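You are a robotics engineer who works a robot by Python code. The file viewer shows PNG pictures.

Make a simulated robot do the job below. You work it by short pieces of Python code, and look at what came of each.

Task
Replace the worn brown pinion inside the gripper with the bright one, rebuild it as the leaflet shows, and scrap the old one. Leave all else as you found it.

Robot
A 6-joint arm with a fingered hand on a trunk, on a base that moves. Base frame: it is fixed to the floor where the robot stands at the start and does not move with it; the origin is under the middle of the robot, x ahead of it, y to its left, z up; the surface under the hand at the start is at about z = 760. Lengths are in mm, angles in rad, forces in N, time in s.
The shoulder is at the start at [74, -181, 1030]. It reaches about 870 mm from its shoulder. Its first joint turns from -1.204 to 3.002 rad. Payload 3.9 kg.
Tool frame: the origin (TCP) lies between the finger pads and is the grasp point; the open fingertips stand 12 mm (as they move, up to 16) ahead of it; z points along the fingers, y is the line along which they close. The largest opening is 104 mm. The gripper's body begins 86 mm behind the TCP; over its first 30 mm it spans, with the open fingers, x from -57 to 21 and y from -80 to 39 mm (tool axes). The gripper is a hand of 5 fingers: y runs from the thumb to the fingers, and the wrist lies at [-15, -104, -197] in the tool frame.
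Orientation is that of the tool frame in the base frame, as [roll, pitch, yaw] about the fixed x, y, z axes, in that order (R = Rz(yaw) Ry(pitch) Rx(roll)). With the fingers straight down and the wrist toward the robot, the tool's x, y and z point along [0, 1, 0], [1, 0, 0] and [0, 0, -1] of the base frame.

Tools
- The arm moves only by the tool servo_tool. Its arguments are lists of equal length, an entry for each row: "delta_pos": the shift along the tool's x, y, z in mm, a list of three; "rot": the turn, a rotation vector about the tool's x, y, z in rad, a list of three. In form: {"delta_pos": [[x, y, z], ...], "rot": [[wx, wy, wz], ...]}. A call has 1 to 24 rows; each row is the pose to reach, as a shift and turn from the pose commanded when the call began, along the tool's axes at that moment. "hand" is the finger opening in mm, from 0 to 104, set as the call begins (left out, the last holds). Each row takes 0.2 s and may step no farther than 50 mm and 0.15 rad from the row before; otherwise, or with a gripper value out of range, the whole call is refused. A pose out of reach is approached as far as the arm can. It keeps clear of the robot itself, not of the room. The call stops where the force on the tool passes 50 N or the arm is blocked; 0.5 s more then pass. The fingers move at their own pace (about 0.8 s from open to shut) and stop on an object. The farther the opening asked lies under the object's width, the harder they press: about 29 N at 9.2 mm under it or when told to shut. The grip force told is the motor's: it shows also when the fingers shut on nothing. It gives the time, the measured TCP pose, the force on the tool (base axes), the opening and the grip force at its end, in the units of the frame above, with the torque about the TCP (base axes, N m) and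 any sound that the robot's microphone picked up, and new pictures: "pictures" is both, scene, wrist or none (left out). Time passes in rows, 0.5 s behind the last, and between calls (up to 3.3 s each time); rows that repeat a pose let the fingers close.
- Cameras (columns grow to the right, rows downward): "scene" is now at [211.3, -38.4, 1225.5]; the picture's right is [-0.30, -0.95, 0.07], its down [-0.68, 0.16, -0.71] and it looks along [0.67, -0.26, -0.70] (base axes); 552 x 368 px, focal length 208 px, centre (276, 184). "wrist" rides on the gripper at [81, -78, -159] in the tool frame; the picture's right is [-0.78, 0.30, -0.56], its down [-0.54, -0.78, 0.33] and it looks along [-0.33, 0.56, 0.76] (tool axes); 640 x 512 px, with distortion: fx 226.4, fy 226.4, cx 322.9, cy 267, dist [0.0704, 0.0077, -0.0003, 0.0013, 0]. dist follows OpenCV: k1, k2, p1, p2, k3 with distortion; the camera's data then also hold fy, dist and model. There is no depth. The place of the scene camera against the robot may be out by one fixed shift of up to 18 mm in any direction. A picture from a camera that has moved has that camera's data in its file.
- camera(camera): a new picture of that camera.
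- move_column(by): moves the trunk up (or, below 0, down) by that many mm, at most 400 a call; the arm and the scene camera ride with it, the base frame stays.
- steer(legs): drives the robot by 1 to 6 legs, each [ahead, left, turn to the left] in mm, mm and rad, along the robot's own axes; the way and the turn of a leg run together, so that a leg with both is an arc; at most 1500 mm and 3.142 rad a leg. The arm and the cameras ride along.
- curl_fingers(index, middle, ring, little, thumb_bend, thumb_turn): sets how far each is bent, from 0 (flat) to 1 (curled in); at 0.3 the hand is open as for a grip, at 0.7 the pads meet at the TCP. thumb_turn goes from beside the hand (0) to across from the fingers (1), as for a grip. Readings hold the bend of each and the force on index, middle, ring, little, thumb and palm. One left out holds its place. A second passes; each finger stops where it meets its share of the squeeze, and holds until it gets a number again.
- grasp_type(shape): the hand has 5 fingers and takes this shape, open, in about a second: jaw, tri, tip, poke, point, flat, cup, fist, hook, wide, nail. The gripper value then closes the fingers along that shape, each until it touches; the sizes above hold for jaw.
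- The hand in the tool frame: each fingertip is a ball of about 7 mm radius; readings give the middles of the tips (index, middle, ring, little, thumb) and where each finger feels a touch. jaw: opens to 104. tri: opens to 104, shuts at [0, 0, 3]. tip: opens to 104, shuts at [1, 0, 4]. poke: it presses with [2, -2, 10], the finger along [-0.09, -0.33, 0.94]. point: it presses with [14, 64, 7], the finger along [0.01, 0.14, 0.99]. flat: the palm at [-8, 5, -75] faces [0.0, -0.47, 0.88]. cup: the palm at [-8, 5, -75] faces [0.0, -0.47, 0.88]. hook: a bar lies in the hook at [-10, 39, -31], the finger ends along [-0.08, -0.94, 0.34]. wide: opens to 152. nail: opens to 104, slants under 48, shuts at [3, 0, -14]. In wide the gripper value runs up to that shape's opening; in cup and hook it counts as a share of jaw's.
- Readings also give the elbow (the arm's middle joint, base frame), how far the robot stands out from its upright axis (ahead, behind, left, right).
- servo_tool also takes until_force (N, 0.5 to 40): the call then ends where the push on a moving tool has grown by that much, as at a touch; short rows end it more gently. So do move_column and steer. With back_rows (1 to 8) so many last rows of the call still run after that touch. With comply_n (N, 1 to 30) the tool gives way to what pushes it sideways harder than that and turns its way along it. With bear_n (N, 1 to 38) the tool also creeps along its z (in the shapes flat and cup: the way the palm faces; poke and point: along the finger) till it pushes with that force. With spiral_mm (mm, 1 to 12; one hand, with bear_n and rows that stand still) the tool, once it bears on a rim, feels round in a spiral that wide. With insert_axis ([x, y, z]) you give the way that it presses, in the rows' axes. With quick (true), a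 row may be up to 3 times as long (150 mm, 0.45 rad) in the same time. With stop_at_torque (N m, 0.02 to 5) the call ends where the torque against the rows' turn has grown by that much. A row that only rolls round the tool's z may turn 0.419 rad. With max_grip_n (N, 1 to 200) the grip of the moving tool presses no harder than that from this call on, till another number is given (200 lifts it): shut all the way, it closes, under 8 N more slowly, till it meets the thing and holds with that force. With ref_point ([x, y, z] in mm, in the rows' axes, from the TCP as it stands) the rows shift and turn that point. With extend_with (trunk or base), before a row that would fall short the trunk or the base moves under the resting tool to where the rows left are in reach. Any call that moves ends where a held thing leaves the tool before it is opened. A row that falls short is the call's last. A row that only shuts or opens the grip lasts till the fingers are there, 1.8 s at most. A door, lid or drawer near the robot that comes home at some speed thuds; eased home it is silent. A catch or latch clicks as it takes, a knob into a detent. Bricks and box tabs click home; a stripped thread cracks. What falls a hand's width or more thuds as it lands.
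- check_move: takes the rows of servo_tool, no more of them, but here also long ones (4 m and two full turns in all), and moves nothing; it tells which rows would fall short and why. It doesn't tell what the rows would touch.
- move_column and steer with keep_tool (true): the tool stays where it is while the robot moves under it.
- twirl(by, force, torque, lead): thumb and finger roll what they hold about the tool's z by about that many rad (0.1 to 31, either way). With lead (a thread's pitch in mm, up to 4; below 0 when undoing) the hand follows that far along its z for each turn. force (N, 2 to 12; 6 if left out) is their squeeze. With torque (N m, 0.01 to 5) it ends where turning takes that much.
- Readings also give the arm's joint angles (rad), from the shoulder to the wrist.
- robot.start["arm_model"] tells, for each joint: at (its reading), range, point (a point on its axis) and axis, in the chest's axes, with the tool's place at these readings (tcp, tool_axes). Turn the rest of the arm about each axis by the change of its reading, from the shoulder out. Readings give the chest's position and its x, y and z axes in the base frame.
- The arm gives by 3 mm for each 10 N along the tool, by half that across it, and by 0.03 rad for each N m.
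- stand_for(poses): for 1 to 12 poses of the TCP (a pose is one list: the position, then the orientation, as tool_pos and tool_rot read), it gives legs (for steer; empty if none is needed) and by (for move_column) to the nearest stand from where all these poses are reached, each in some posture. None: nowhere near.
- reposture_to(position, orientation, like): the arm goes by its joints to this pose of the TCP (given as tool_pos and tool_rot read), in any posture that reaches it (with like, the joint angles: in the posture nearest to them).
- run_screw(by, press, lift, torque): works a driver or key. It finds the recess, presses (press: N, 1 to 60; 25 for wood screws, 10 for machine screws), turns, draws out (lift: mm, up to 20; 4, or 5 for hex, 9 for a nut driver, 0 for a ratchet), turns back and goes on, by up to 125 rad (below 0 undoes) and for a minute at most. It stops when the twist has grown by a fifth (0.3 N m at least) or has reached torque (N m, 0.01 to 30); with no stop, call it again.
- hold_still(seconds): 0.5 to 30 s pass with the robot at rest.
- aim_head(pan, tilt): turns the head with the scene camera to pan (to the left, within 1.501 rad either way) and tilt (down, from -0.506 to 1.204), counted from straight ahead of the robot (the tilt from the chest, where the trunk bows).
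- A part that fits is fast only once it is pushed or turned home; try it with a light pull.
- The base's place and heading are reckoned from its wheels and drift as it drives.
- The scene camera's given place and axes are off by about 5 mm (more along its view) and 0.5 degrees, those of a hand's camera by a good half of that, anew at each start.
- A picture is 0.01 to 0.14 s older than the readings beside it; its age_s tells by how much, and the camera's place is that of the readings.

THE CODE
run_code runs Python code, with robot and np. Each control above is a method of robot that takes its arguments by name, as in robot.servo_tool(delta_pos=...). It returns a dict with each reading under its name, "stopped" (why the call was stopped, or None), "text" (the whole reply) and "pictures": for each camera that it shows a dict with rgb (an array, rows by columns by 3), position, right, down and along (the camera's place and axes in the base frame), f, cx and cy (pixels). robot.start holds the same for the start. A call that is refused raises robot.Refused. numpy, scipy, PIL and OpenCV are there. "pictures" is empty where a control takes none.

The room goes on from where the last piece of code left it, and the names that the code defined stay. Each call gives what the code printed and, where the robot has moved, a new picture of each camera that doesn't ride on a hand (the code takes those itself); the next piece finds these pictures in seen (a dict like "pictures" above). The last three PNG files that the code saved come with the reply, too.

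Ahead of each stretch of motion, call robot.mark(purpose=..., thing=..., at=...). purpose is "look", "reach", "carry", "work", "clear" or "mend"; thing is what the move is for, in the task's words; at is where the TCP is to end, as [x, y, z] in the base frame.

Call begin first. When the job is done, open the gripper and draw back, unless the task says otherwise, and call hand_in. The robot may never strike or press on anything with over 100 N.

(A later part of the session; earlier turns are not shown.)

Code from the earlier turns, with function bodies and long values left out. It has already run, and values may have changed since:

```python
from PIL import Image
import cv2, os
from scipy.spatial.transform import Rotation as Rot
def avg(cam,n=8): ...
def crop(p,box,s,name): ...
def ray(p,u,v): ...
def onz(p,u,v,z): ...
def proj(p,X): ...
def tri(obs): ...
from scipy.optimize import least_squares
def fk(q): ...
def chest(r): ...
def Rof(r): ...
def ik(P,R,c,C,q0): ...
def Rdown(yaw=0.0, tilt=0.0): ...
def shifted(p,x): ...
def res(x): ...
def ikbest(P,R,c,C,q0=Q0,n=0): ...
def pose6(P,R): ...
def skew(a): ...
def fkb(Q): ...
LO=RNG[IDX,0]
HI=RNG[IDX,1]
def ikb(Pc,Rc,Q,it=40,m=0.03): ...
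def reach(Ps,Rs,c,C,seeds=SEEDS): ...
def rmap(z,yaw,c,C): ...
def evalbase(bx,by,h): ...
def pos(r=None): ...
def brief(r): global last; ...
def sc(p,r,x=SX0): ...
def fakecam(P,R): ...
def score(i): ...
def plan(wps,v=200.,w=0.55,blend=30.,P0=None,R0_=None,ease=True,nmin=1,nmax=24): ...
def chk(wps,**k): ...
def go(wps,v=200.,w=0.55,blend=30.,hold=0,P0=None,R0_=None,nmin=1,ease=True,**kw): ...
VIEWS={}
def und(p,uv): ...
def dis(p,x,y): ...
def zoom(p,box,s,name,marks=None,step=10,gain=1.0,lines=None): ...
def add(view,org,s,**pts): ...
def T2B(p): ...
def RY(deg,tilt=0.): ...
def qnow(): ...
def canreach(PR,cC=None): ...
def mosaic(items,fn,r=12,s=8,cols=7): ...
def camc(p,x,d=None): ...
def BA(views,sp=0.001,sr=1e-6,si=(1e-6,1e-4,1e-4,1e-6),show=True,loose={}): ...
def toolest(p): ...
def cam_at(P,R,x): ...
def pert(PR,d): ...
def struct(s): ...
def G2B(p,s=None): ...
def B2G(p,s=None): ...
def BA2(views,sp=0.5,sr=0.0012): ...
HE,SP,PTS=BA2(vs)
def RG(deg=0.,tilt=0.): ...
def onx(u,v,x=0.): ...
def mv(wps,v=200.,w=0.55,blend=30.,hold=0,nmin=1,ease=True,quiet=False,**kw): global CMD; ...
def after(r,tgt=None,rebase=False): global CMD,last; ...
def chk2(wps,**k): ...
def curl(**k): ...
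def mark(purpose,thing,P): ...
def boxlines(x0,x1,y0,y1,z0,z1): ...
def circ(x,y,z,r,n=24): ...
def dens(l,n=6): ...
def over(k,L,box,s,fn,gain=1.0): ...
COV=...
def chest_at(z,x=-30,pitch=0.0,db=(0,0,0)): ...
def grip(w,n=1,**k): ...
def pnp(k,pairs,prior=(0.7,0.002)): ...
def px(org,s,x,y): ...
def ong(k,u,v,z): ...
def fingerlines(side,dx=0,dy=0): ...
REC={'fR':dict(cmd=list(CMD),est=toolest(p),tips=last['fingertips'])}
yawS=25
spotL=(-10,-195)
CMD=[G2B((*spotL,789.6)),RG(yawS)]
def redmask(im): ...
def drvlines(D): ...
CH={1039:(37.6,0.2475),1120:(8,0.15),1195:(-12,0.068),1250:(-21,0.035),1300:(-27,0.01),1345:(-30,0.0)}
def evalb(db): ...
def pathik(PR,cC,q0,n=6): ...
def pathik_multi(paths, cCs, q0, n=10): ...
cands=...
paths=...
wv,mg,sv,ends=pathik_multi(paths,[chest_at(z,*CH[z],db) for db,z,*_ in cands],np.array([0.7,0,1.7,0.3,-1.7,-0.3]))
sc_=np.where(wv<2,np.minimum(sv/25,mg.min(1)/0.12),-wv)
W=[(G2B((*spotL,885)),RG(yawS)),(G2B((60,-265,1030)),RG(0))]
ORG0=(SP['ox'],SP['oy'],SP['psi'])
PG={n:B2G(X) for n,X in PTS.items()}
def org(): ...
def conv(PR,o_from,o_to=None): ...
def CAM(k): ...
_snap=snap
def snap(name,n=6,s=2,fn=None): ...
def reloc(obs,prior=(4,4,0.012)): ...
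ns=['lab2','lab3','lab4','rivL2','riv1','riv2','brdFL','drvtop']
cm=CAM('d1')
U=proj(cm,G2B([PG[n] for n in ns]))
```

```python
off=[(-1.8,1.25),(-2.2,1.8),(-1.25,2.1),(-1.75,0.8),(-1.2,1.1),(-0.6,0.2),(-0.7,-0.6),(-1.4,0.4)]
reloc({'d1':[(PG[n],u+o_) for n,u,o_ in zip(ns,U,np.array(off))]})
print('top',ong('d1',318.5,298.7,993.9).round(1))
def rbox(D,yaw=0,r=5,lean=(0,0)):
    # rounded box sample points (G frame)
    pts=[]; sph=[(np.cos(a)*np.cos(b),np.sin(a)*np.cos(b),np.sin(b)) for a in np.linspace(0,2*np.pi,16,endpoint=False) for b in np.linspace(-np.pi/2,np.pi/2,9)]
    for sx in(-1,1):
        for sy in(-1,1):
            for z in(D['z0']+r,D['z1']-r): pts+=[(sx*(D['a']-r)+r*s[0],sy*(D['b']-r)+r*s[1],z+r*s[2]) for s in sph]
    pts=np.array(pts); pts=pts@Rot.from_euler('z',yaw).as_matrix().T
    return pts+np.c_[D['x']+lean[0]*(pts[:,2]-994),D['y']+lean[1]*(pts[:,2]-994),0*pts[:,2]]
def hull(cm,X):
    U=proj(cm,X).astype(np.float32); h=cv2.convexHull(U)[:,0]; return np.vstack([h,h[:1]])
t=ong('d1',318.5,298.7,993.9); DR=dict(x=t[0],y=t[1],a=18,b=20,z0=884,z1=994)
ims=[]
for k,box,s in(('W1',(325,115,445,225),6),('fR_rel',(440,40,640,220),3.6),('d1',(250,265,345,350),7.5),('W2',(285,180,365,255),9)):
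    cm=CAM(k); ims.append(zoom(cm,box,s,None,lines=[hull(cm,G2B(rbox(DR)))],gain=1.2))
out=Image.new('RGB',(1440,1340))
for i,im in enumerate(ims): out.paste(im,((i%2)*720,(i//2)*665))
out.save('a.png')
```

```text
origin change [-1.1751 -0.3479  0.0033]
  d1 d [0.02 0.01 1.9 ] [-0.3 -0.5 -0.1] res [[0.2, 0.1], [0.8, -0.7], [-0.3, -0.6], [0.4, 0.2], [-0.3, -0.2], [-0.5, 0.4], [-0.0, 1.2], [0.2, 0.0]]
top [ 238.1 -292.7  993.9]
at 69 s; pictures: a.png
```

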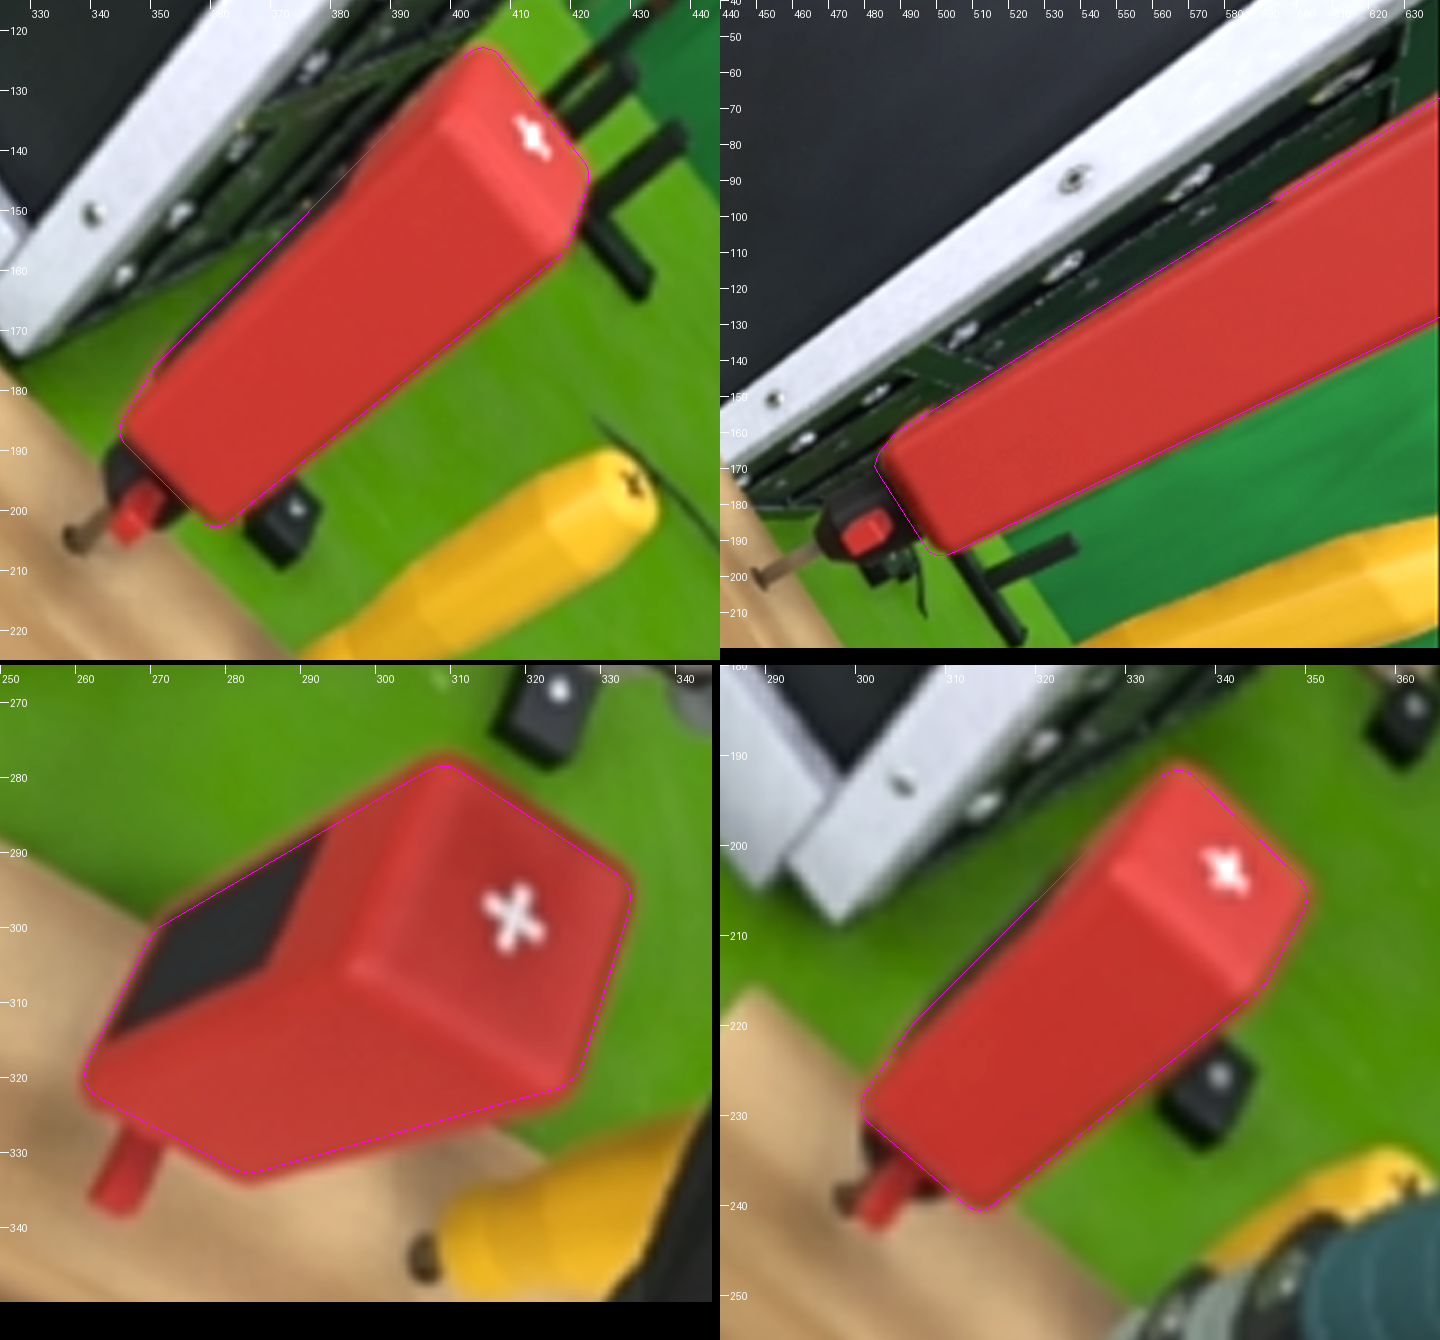

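```python
DR.update(a=20,z0=885)
CMD=list(VIEWS['d1']['best']); CMD[0]=CMD[0]-[0,0,1.0]
gD=(239.0,-293.8,938)
mark("reach","electric driver",G2B(gD))
W=[(G2B((gD[0],gD[1],1018)),RG(0)),(G2B((gD[0],gD[1],950)),RG(0))]
if chk2(W):
    mv(W,v=110,blend=8,hand=66)
    r=mv([(G2B(gD),RG(0))],v=25,until_force=4); print(r['fingertips'])
    p=snap('d2'); cm=CAM('d2'); zoom(cm,(220,220,420,400),6,'a.png',lines=[hull(cm,G2B(rbox(DR)))],gain=1.2)
```

```text
t70.8 G[ 238.  -293.6  949.4] err [-1.   0.2 -0.6] [ 1. -2.  1.] F[-0.4 -0.4 -0.6] M[-0.03 -0.01 -0.01] w67.5 gf0.0 ff[0.0, 0.0, 0.0, 0.0, 0.0, 0.0]
t72.3 G[ 238.9 -295.6  936. ] err [-0.1 -1.8 -2. ] [ 1. -2.  1.] F[ 0.1 -0.3 -0.3] M[ 0.   -0.01 -0.01] w67.6 gf0.1 ff[0.0, 0.0, 0.0, 0.0, 0.0, 0.0]
[[5.7, 40.3, 4.3], [-10.8, 40.1, 4.0], [-27.2, 41.2, -0.2], [-43.3, 42.9, -12.4], [-0.2, -41.3, 3.2]]
at 72 s; pictures: scene, a.png
```

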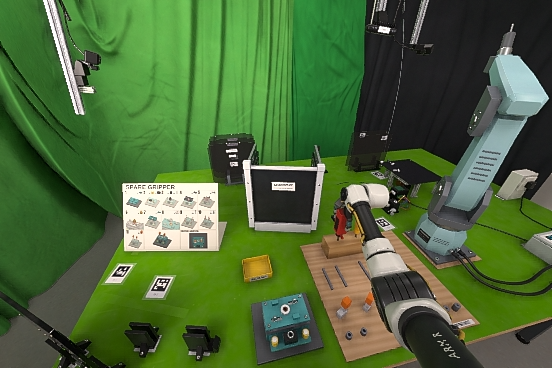

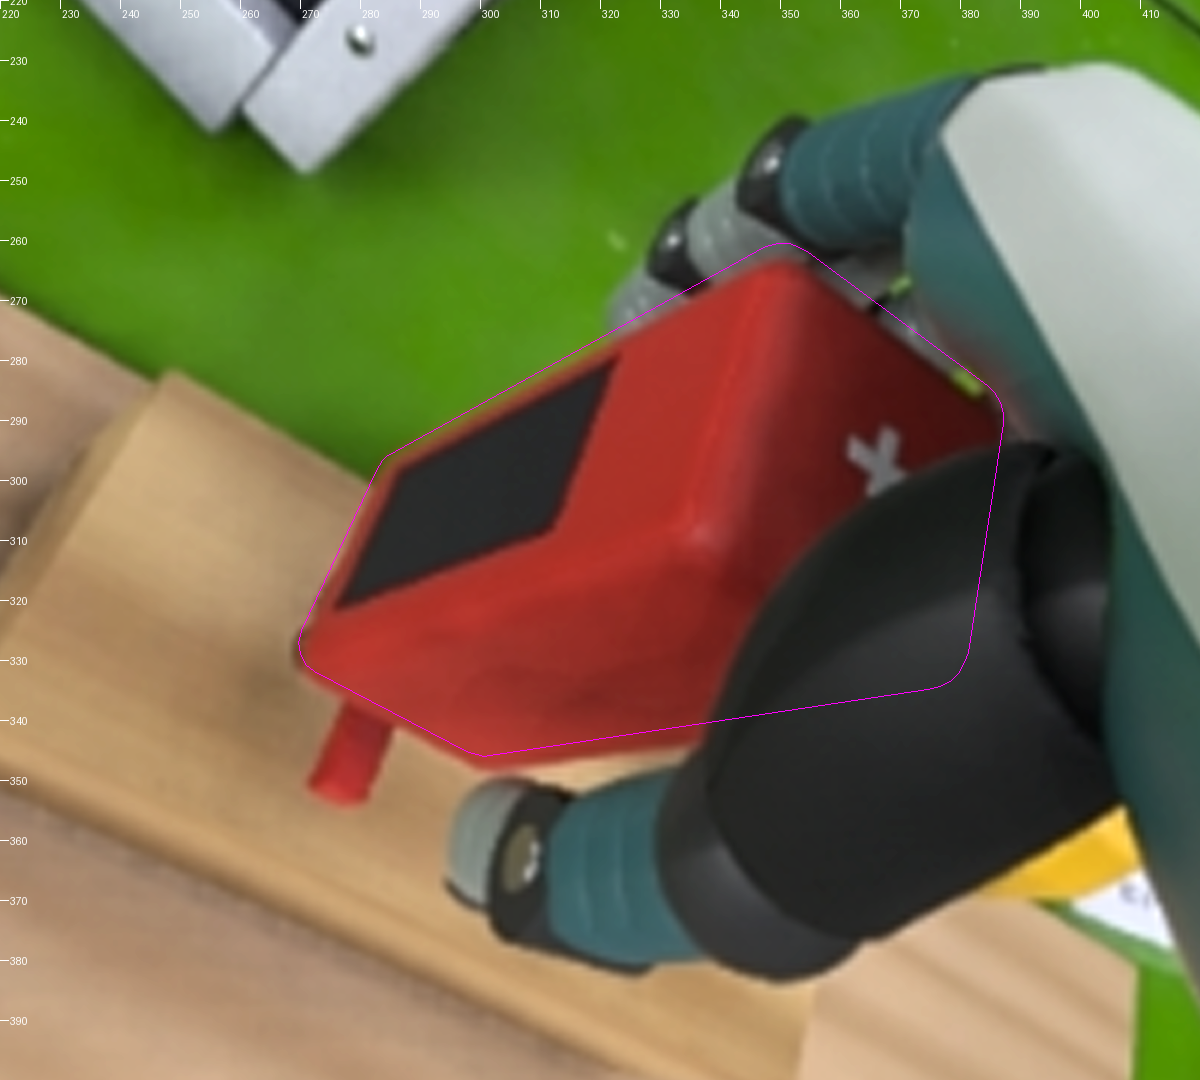

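```python
r=grip(0,max_grip_n=200); print(r['fingertips'])
p=snap('d3'); cm=CAM('d3'); zoom(cm,(220,220,420,400),6,'a.png',lines=[hull(cm,G2B(rbox(DR)))],gain=1.2)
REC['drv']=dict(cmd=conv(CMD,org(),ORG0),est=conv(toolest(p),org(),ORG0))
```

```text
t74.8 G[ 238.5 -295.2  936.1] err [-0.5 -1.4 -1.9] [ 1. -2.  1.] F[-0.   0.2 -0.1] M[-0.04 -0.01  0.  ] w30.6 gf29.1 ff[15.7, 9.7, 0.0, 0.0, 25.2, 0.1]
   extra: {'mean force': [-0.26, -0.07, 0.0], 'touch': [[6.2, 21.2, 3.4], [-10.7, 21.4, 4.5], None, None, [0.0, -20.9, 3.0]]}
   tips [5.8, 24.8, 3.7] [-10.1, 25.0, 4.4] [1.2, -26.0, 3.2]
[[5.8, 24.8, 3.7], [-10.1, 25.0, 4.4], [-26.0, 16.8, 0.1], [-42.6, 18.3, -12.2], [1.2, -26.0, 3.2]]
at 75 s; pictures: scene, a.png
```

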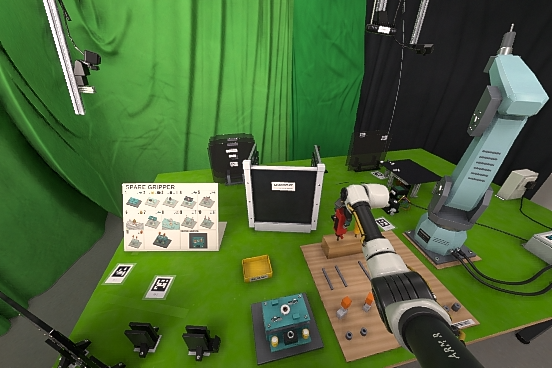

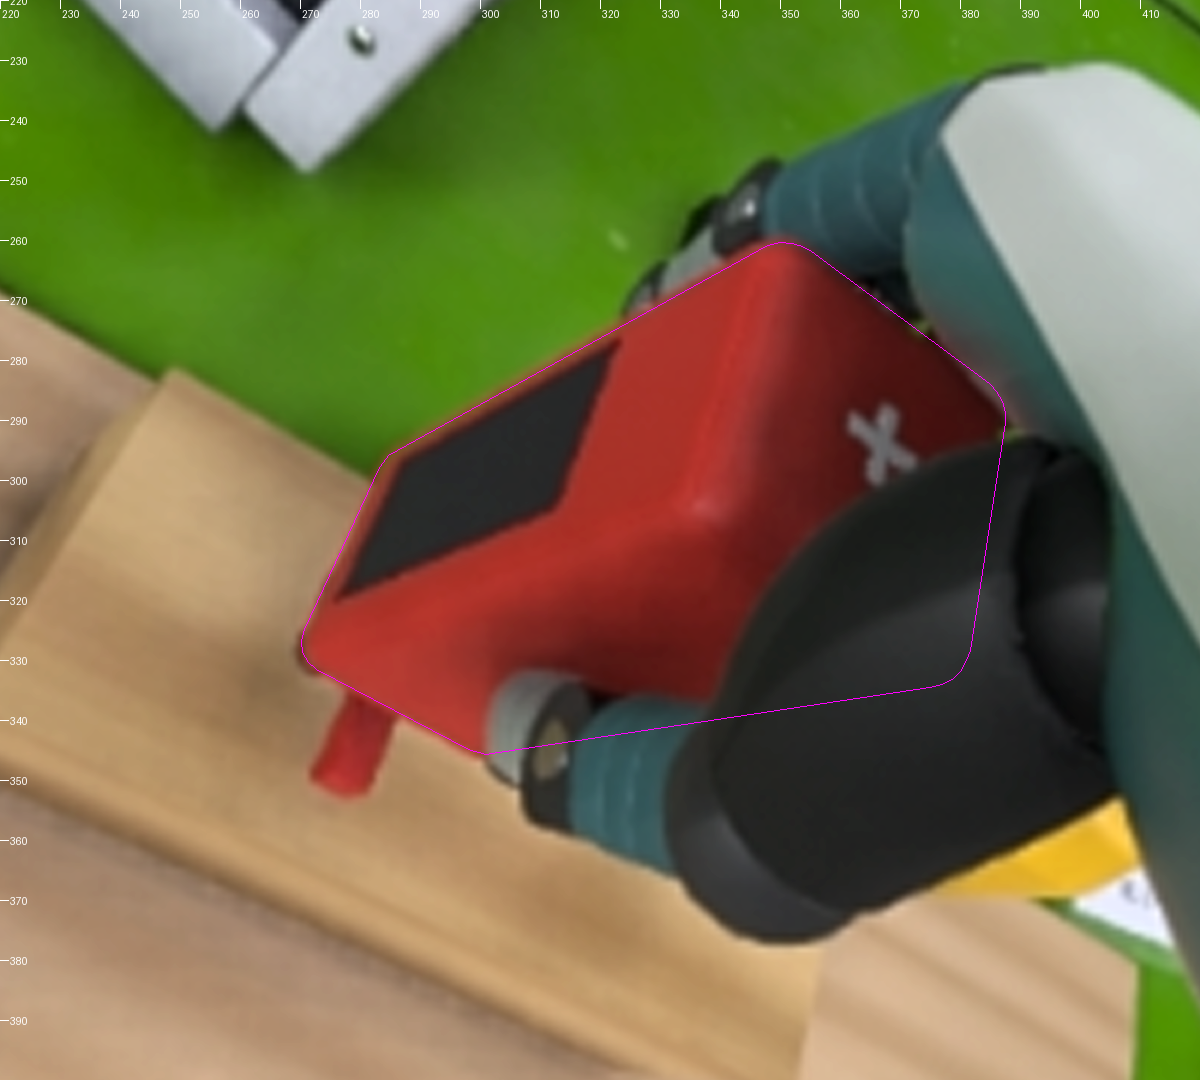

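```python
mark("carry","electric driver",G2B((gD[0],gD[1],1015)))
W=[(G2B((gD[0],gD[1],1015)),RG(0))]
if chk2(W):
    r=mv(W,v=60); print(r['fingertips'])
    p=snap('d4',n=12); zoom(p,(230,250,350,370),10,'a.png',gain=1.2,step=5)
    S4=avg('scene'); zoom(S4,(310,170,380,260),12,'b.png')
```

```text
t77.0 G[ 239.2 -294.3 1014.6] err [ 0.2 -0.5 -0.4] [ 1. -2.  1.] F[-0.4  0.2 -3. ] M[ 0.01  0.02 -0.02] w30.4 gf29.0 ff[15.7, 9.4, 0.0, 0.0, 24.9, 0.0]
   extra: {'touch': [[6.2, 20.8, 4.1], [-11.0, 20.6, 4.2], None, None, [0.1, -21.6, 3.5]]}
[[5.8, 24.8, 3.7], [-10.1, 25.0, 4.4], [-26.0, 16.8, 0.1], [-42.6, 18.3, -12.2], [1.2, -26.0, 3.2]]
at 77 s; pictures: scene, a.png, b.png
```

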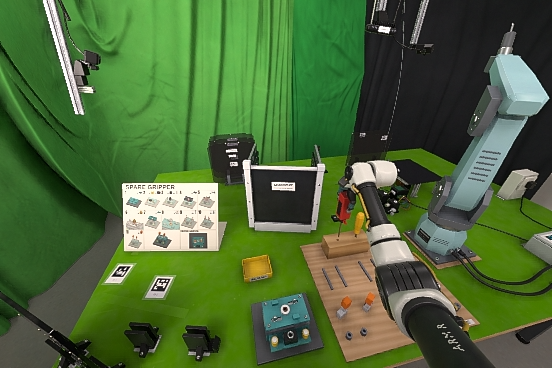

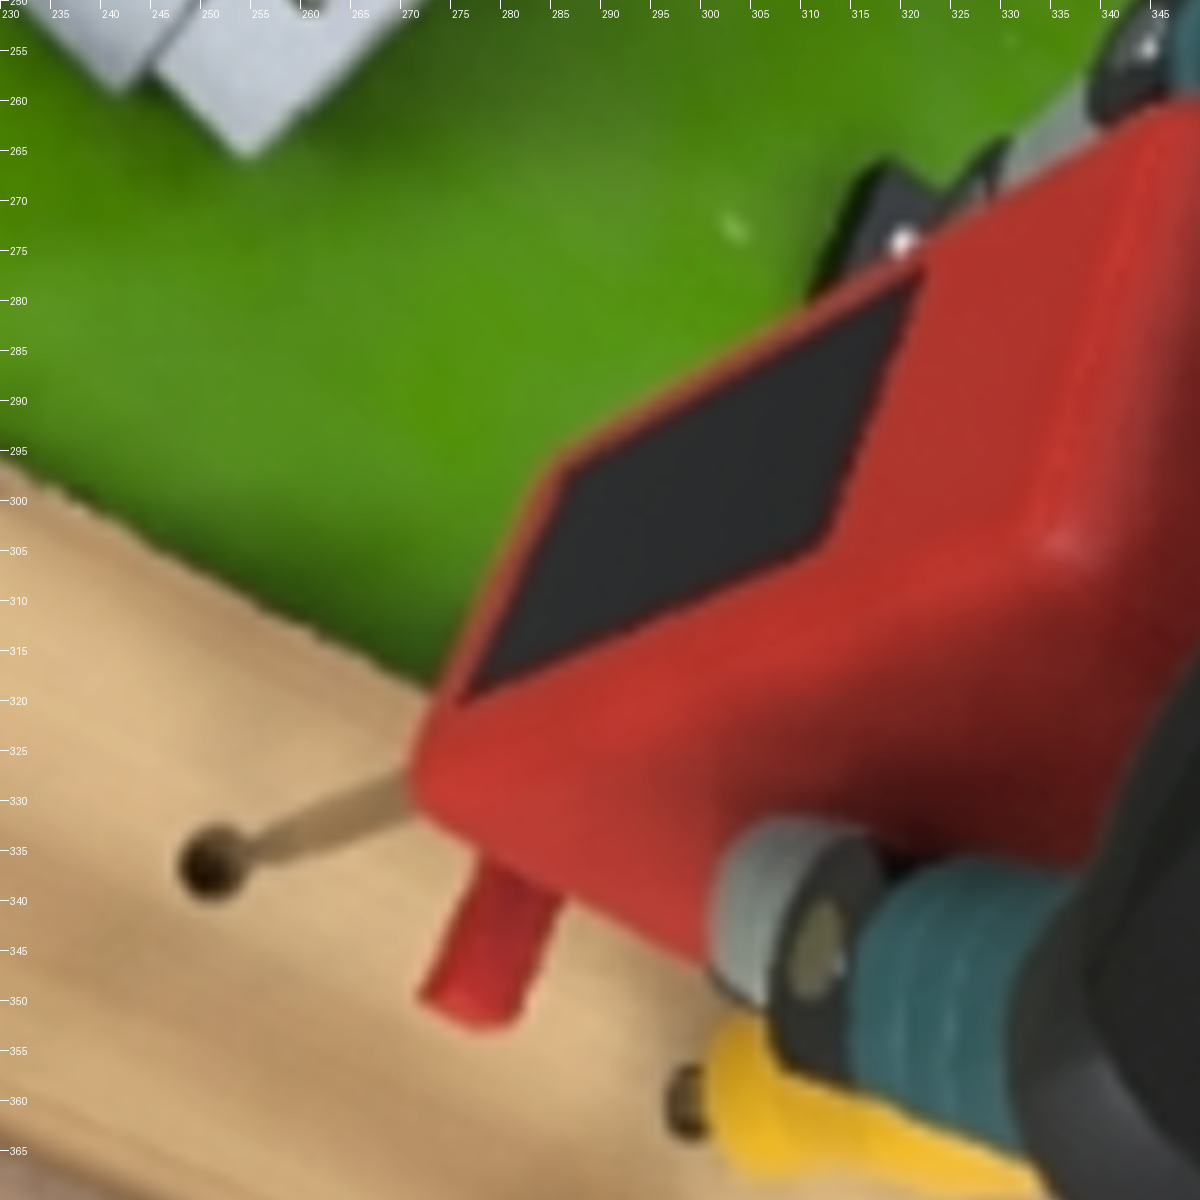

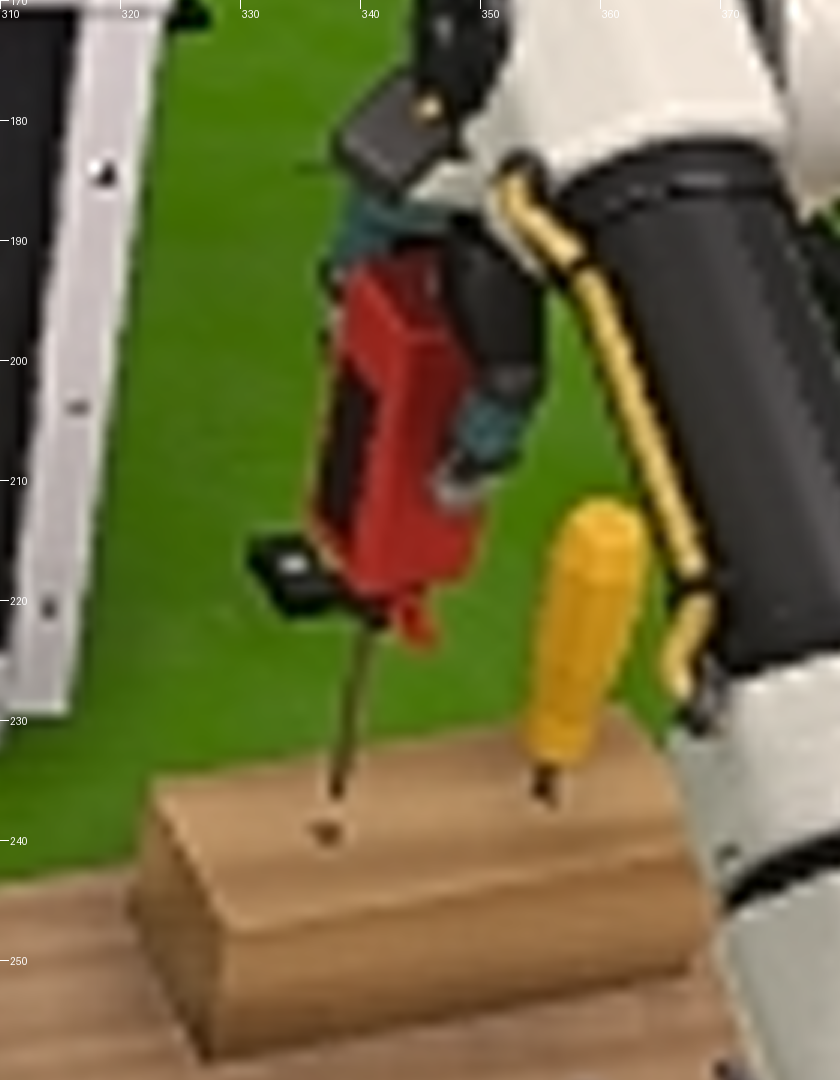

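```python
tc=cam_at(np.zeros(3),np.eye(3),HE)
def tool_on_z(u,v,z):
    o,d=ray(tc,u,v); return o+d*(z-o[2])/d[2]
for z in (158,162,166,170): print(z,tool_on_z(254.2,335.2,z).round(1))
print('hole wrist',ong('d4',251.2,336.2,837.8).round(1))
P,R=toolest(VIEWS['d4'])
Sc=sc(S4,last); H=G2B(ong('d4',251.2,336.2,837.8)); e=np.array([337.2,239.3])-proj(Sc,H)[0]; print('scene offset',e)
X,res_=tri([(CAM('d4'),254.2,335.2),(Sc,337.9-e[0],236.8-e[1])]); print(R.T@(X-P),res_,B2G(X))
def fit_sil(img,model,x0,sig,score,rng_=2.5,it=4,skip=None,ds=1.5):
    """model(x)->closed polygon (px); score: image, high inside the thing"""
    x=np.array(x0,float); x0=x.copy(); sig=np.array(sig,float)
    from scipy.ndimage import map_coordinates
    for k in range(it):
        h=model(x); seg=np.diff(h,axis=0); L=np.linalg.norm(seg,axis=1); cum=np.r_[0,np.cumsum(L)]; t=np.arange(0,cum[-1],ds)
        i=np.searchsorted(cum,t,side='right')-1; Pp=h[i]+seg[i]*((t-cum[i])/L[i])[:,None]; n=np.c_[seg[i,1],-seg[i,0]]/L[i,None]
        n*=np.sign(((Pp-h.mean(0))*n).sum(1))[:,None]
        s=np.arange(-rng_-1.5,rng_+1.51,0.25); Q=Pp[:,None]+n[:,None]*s[None,:,None]
        V=map_coordinates(score,[Q[...,1],Q[...,0]],order=1); g=V[:,:-4]-V[:,4:]; sm=s[2:-2]
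        j=g.argmax(1); ok=(g.max(1)>0.18)&(j>1)&(j<len(sm)-2)
        w=np.clip(g-0.6*g.max(1,keepdims=True),0,None)*(np.abs(np.arange(len(sm))[None]-j[:,None])<5); E=Pp+n*((w*sm).sum(1)/(w.sum(1)+1e-9))[:,None]
        if skip is not None: ok&=~skip(E)
        E=E[ok]
        def f(z):
            hh=model(x0+z*sig).astype(np.float32); d=np.array([cv2.pointPolygonTest(hh,(float(a),float(b)),True) for a,b in E]); return np.r_[d/0.5,z]
        r=least_squares(f,(x-x0)/sig+1e-3,loss='soft_l1',diff_step=None,x_scale=1.0,jac=lambda z:np.array([(f(z+0.02*e_)-f(z-0.02*e_))/0.04 for e_ in np.eye(len(z))]).T,max_nfev=15); x=x0+r.x*sig
    return x,E,np.sqrt(np.mean((r.fun[:len(E)]*0.5)**2))
```

```text
158 [  4.3  -4.6 158. ]
162 [  3.3  -3.7 162. ]
166 [  2.3  -2.8 166. ]
170 [  1.2  -1.8 170. ]
hole wrist [ 236.1 -291.6  837.8]
scene offset [0.50844054 1.20542554]
[  3.06329521  -4.02330388 161.41207489] [0.43, 0.43] [ 235.0697078  -291.09932496  853.79662673]
at 77 s; pictures: none, as the robot has not moved
```

```python
zoom(VIEWS['d4'],(345,275,385,315),15,'a.png',gain=1.6,step=5)
for z in(-56,-58,-60): print(z,tool_on_z(366.8,294.2,z).round(1))
def redscore(im):
    a=im.astype(float)+4; return np.clip((a[...,0]/(a[...,1]+a[...,2])*2-1.4)/1.6,0,1)
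def drvpts(x):
    # x: tip(3), lean x,y, yaw, length
    ax=np.array([x[3],x[4],1.]); ax/=np.linalg.norm(ax); Rr=Rot.align_vectors([ax],[[0,0,1]])[0].as_matrix()@Rot.from_euler('z',x[5]).as_matrix()
    B=rbox(dict(x=0,y=0,a=20,b=20,z0=-x[6],z1=-x[6]+110),r=5); return B@Rr.T+x[:3]
x,E,rm=fit_sil(None,lambda x:hull(tc,drvpts(x)),[3.1,-3.7,162,0.005,-0.015,0,220],[2,2,2,.02,.02,.05,2],redscore(VIEWS['d4']['rgb']),skip=lambda E:(E[:,0]>300)&(E[:,1]>290))
print(x.round(3),rm,len(E),proj(tc,x[:3]))
zoom(VIEWS['d4'],(240,250,400,370),8,'b.png',lines=[hull(tc,drvpts(x))],marks=proj(tc,x[:3]),gain=1.2)
```

```text
-56 [  2.6   0.8 -56. ]
-58 [  4.2  -0.8 -58. ]
-60 [  5.8  -2.3 -60. ]
[-4.60000e-02 -3.14000e-01  1.63177e+02 -1.80000e-02 -3.00000e-03
  1.00000e-02  2.18819e+02] 0.606191315799464 125 [[257.20306653 333.99115406]]
at 77 s; pictures: a.png, b.png
```

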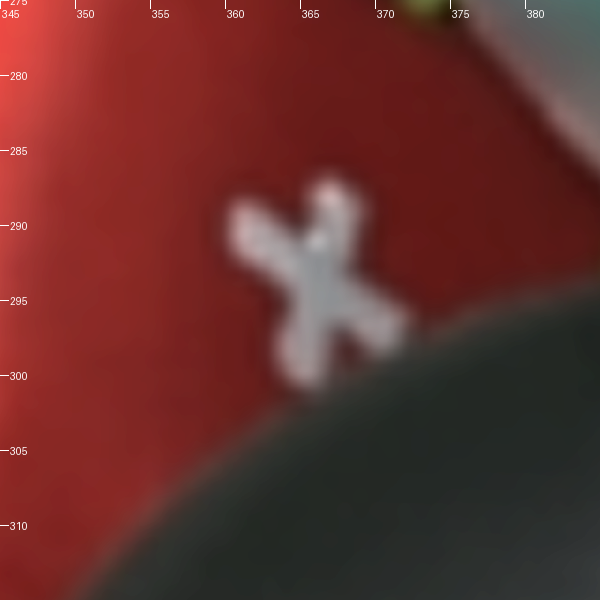

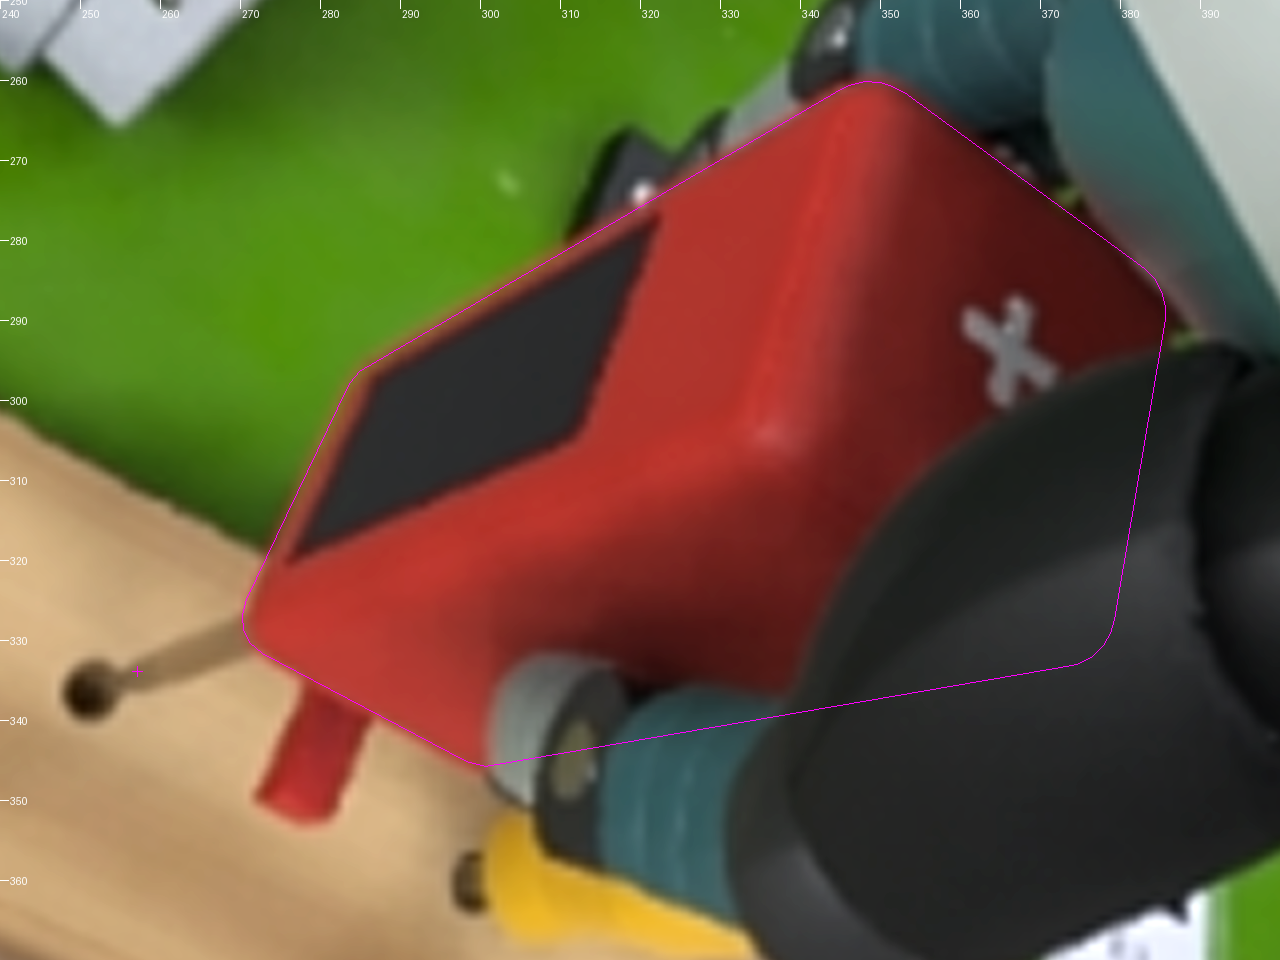

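```python
TIP=np.array([3.0,-3.6,163.]); DAX=np.array([0.0,-0.015,1.]); 
def drvpose(g,yaw):
    ax=DAX/np.linalg.norm(DAX); Rc=Rot.align_vectors([[0,0,1]],[ax])[0].as_matrix()
    R=RG(yaw)@Rc; return G2B(g)-R@TIP,R
mark("carry","electric driver",drvpose((-31,-55,880),35)[0])
r=after(robot.steer(legs=[[-150,0,0]])); print(r['robot x, y, heading'])
W=[drvpose((70,-230,888),8),drvpose((-31,-55,885),35)]
if chk2(W):
    r=mv(W,v=170); print(r['fingertips'],r['joint angles'])
    p=snap('s1',n=12); over('s1',COV,(170,240,330,380),8,'a.png',1.1)
```

```text
t79.0 G[  92.  -305.9 1014.7] F[-0.1 -0.1 -2.6] M[-0.    0.01  0.01] w30.6 gf29.3 ff[15.6, 9.4, 0.1, 0.1, 25.0, 0.0]
   extra: {'touch': [[5.5, 20.8, 4.3], [-11.1, 19.4, 3.8], None, None, [0.5, -21.7, 3.1]]}
[218.0, 152.6, -0.102]
t82.0 G[ -28.7  -58.2 1049.1] err [-0.4 -1.4  1.1] [ 0. -5.  2.] F[-0.5  0.1 -2.7] M[ 0.01 -0.01  0.02] w30.5 gf29.4 ff[15.6, 9.3, 0.1, 0.0, 24.8, 0.1]
   extra: {'touch': [[6.4, 21.5, 4.4], [-10.2, 19.8, 4.7], None, None, [0.5, -21.1, 3.7]]}
[[5.8, 24.8, 3.7], [-10.1, 25.0, 4.4], [-26.0, 16.8, 0.1], [-42.6, 18.3, -12.2], [1.2, -26.0, 3.2]] [0.532, 0.204, 0.0, 1.962, 0.527, -1.838, -0.25]
at 82 s; pictures: scene, a.png
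```

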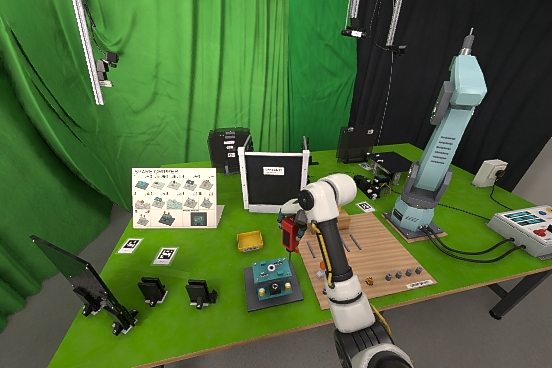

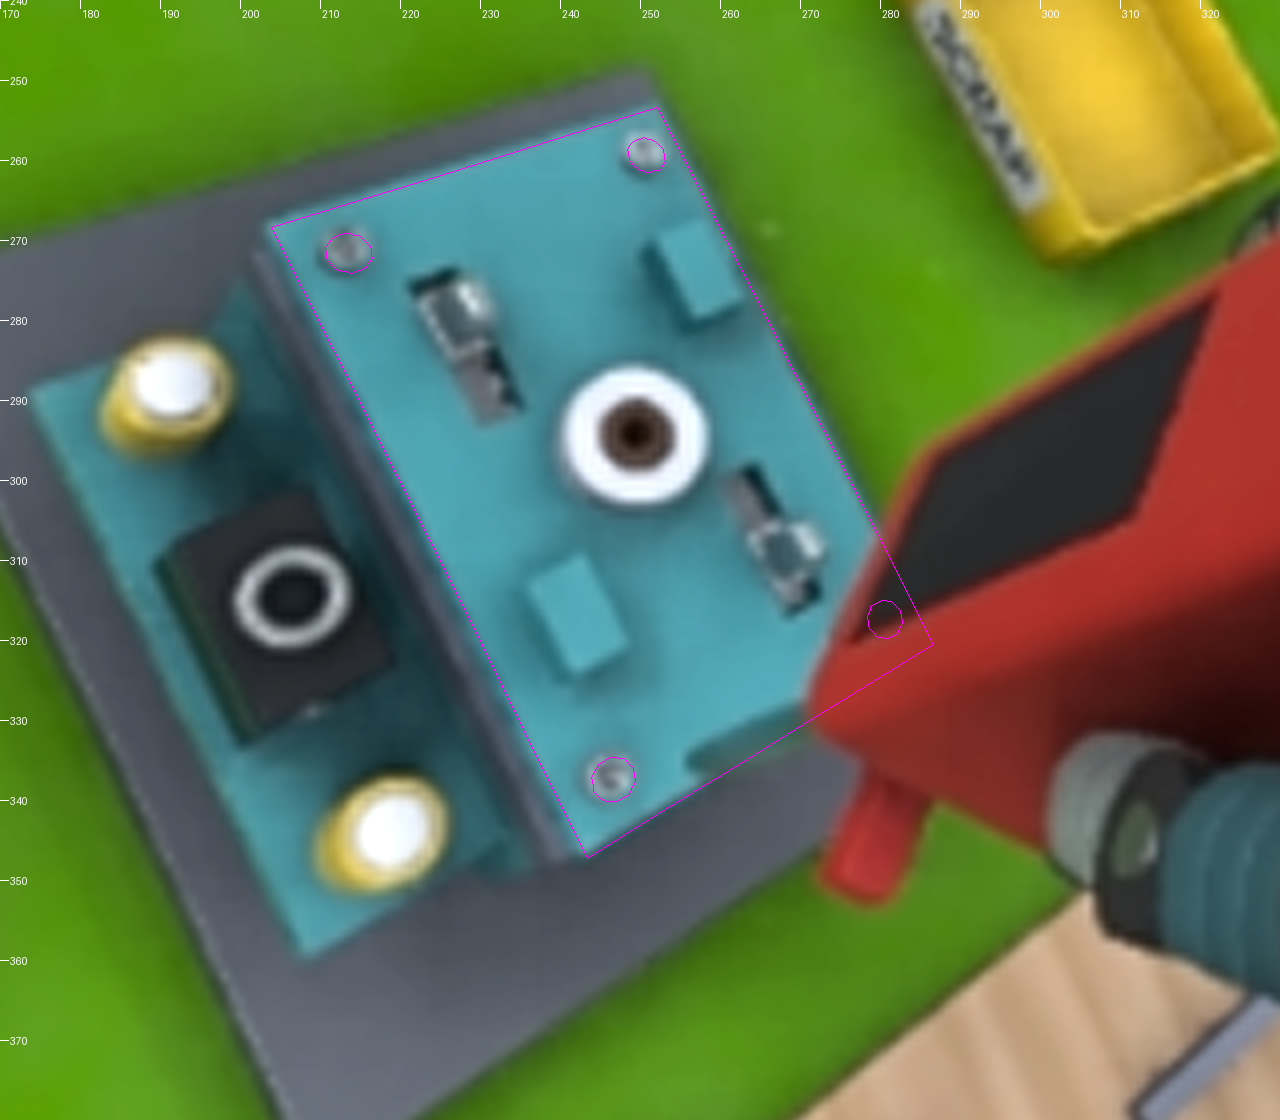

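```python
from scipy.ndimage import map_coordinates
def find_circle(cm,g,r,chan,sign,rng_=2.5,n=32,minstep=12,arc=None):
    """2-D offset of a level circle's edge; sign +1: inside brighter in chan"""
    im=chan(cm['rgb'].astype(float)); a=np.linspace(0,2*np.pi,n,endpoint=False)
    c0=proj(cm,G2B(g))[0]; U=proj(cm,G2B(np.array(g)+np.c_[r*np.cos(a),r*np.sin(a),0*a])); U1=proj(cm,G2B(np.array(g)+np.c_[(r+.1)*np.cos(a),(r+.1)*np.sin(a),0*a]))
    T=np.roll(U,-1,0)-np.roll(U,1,0); nn=np.c_[T[:,1],-T[:,0]]; nn/=np.linalg.norm(nn,axis=1)[:,None]; nn*=np.sign(((U-c0)*nn).sum(1))[:,None]; dr=((U1-U)*nn).sum(1)/.1
    x=np.zeros(3)
    for it in range(3):
        R_=rng_ if it==0 else 1.25
        s=np.arange(-R_-1,R_+1.01,0.125); base=U+x[:2]+nn*(dr*x[2])[:,None]; Q=base[:,None]+nn[:,None]*s[None,:,None]
        V=map_coordinates(im,[Q[...,1],Q[...,0]],order=3,mode='nearest'); gq=sign*(V[:,:-8]-V[:,8:]); sm=s[4:-4]; j=gq.argmax(1); ok=(gq.max(1)>minstep)&(j>0)&(j<len(sm)-1)
        if ok.sum()<n*0.45: return None
        A=np.c_[nn,dr][ok]; b=sm[j][ok]
        z=least_squares(lambda z:np.r_[A@z-b,z[2]*0.05],np.zeros(3),loss='cauchy',f_scale=0.3).x; x+=z
    return c0+x[:2],r+x[2],float(np.median(np.abs(A@z-b))),int(ok.sum())
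gray=lambda a:a.mean(2); blue=lambda a:a[...,2]
FEAT={'lampL':(7.3,blue,1),'lampR':(7.3,blue,1),'lens':(8.0,gray,-1),'hub':(7.0,gray,-1)}
def feats(k,names,verbose=True):
    cm=CAM(k); out=[]
    for n in names:
        r,ch,sg=FEAT[n]; u=proj(cm,G2B(PG[n]))[0]
        if not(12<u[0]<628 and 12<u[1]<500): continue
        f=find_circle(cm,PG[n],r,ch,sg)
        if verbose: print('  ',k,n,None if f is None else ((f[0]-u).round(2),round(f[1],2),round(f[2],2),f[3]))
        if f is not None and f[2]<0.35 and abs(f[1]-r)<1.0: out.append((PG[n],f[0]))
    return out
for k in('g2','g3','f3','s1'): feats(k,FEAT)
```

```text
g2 lampL (array([-0.1 , -0.15]), np.float64(6.04), 0.12, 32)
   g2 lampR (array([-0.22,  0.22]), np.float64(6.21), 0.13, 32)
   g2 lens (array([ 0.27, -0.07]), np.float64(5.78), 0.01, 32)
   g2 hub (array([-0.21,  0.19]), np.float64(7.38), 0.11, 32)
   g3 lampL (array([-0.71, -0.25]), np.float64(6.3), 0.23, 32)
   g3 lampR (array([ 0.19, -0.01]), np.float64(5.95), 0.12, 32)
   g3 lens (array([ 0.13, -0.32]), np.float64(5.7), 0.11, 32)
   g3 hub (array([-0.09,  0.05]), np.float64(7.39), 0.06, 32)
   f3 lampL (array([ 0.74, -0.83]), np.float64(6.34), 0.14, 32)
   f3 lampR (array([ 0.22, -0.24]), np.float64(6.04), 0.12, 32)
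   f3 lens (array([ 0.58, -0.27]), np.float64(5.59), 0.12, 32)
   f3 hub (array([-0.02, -0.39]), np.float64(7.21), 0.13, 32)
   s1 lampL (array([-0.52, -1.5 ]), np.float64(6.32), 0.16, 32)
   s1 lampR (array([-0.68, -0.46]), np.float64(5.84), 0.1, 31)
   s1 lens (array([-0.56, -0.74]), np.float64(5.69), 0.06, 32)
   s1 hub (array([-0.83, -0.29]), np.float64(7.37), 0.12, 32)
at 82 s; pictures: none, as the robot has not moved
```

```python
FEAT={'lampL':(6.2,blue,1),'lampR':(6.0,blue,1),'lens':(5.7,gray,-1),'hub':(7.35,gray,-1)}
o=(170,240)
ob=feats('s1',['lampR','lens','hub'],False)+[(PG['scNR'],px(o,8,609,777)),(PG['scNL'],px(o,8,345,249)),(PG['scFL'],px(o,8,644,153)),(PG['covNL'],px(o,8,266,221)),(PG['covFL'],px(o,8,656,101)),(PG['shelfNR'],px(o,8,305,963)),(PG['shelfNL'],px(o,8,24,391))]
reloc({'s1':ob},prior=(3,3,0.004))
TIP=tool_on_z(256.5,335.0,162.5); print(TIP); DAX=TIP-np.array([3,0,-57]); DAX/=DAX[2]; print(DAX)
P,R=VIEWS['s1']['best']; print('tip now',B2G(P+R@TIP).round(1),'cmd-best',(CMD[0]-P).round(1),Rot.from_matrix(CMD[1]@R.T).as_rotvec().round(4))
S5=avg('scene'); zoom(S5,(255,215,315,295),14,'b.png')
```

```text
origin change [-0.3547  0.9661 -0.0013]
  s1 d [ 0.01 -0.03 -0.24] [-0.2 -0.1  0.1] res [[-0.0, 0.0], [-0.2, 0.3], [0.3, -0.1], [-0.0, -0.0], [-0.1, -0.0], [-0.1, -0.2], [-0.1, 0.2], [-0.2, 0.4], [0.0, -0.4], [0.4, -0.0]]
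[  0.37574198  -2.02362442 162.5       ]
[-0.01195562 -0.00921925  1.        ]
tip now [-27.3 -58.1 885.6] cmd-best [ 0.6  1.  -0.1] [ 0.0002  0.0044 -0.001 ]
at 82 s; pictures: b.png
```

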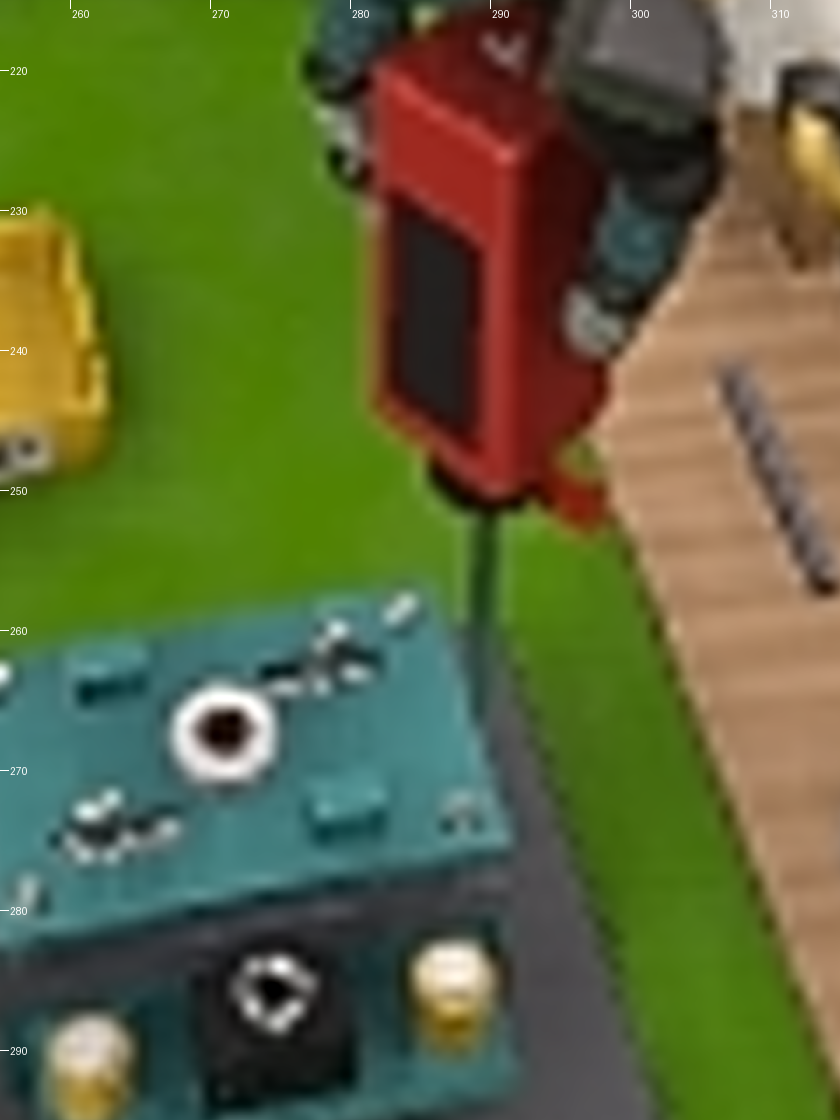

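```python
CMD=list(VIEWS['s1']['best'])
mark("reach","near right screw",drvpose((-31,-55,862),35)[0])
r=mv([drvpose((-31,-55,862),35)],v=50)
def look_tip(k,names=('lampR','lens','hub','lampL'),fn='a.png',g=None):
    snap(k,n=10); ob=feats(k,names,False); pnp(k,ob); P,R=VIEWS[k]['best']; t=B2G(P+R@TIP); print('tip',t.round(2),'n',len(ob))
    cm=CAM(k); L=[proj(cm,G2B(dens(l))) for l in COV]
    zoom(cm,(225,310,285,360),18,fn,lines=L,marks=proj(cm,[P+R@TIP,P+R@(TIP-20*DAX)]),gain=1.1,step=5); return t
t=look_tip('s2')
```

```text
t83.2 G[ -30.1  -55.8 1024.4] err [-0.9  0.8 -0.1] [-2.  4.  2.] F[-0.3  0.3 -3.1] M[ 0.   -0.01  0.  ] w30.5 gf29.1 ff[15.5, 9.2, 0.0, 0.1, 24.8, 0.0]
   extra: {'touch': [[6.4, 20.6, 4.7], [-11.0, 19.8, 3.9], None, None, [-0.8, -21.2, 3.2]]}
s2 d [-0.41 -0.45 -0.05] [-0.9  0.5  0.6] res 0.35 G [ -30.1   -56.06 1024.22]
tip [-32.59 -54.76 861.74] n 4
at 83 s; pictures: scene, a.png
```

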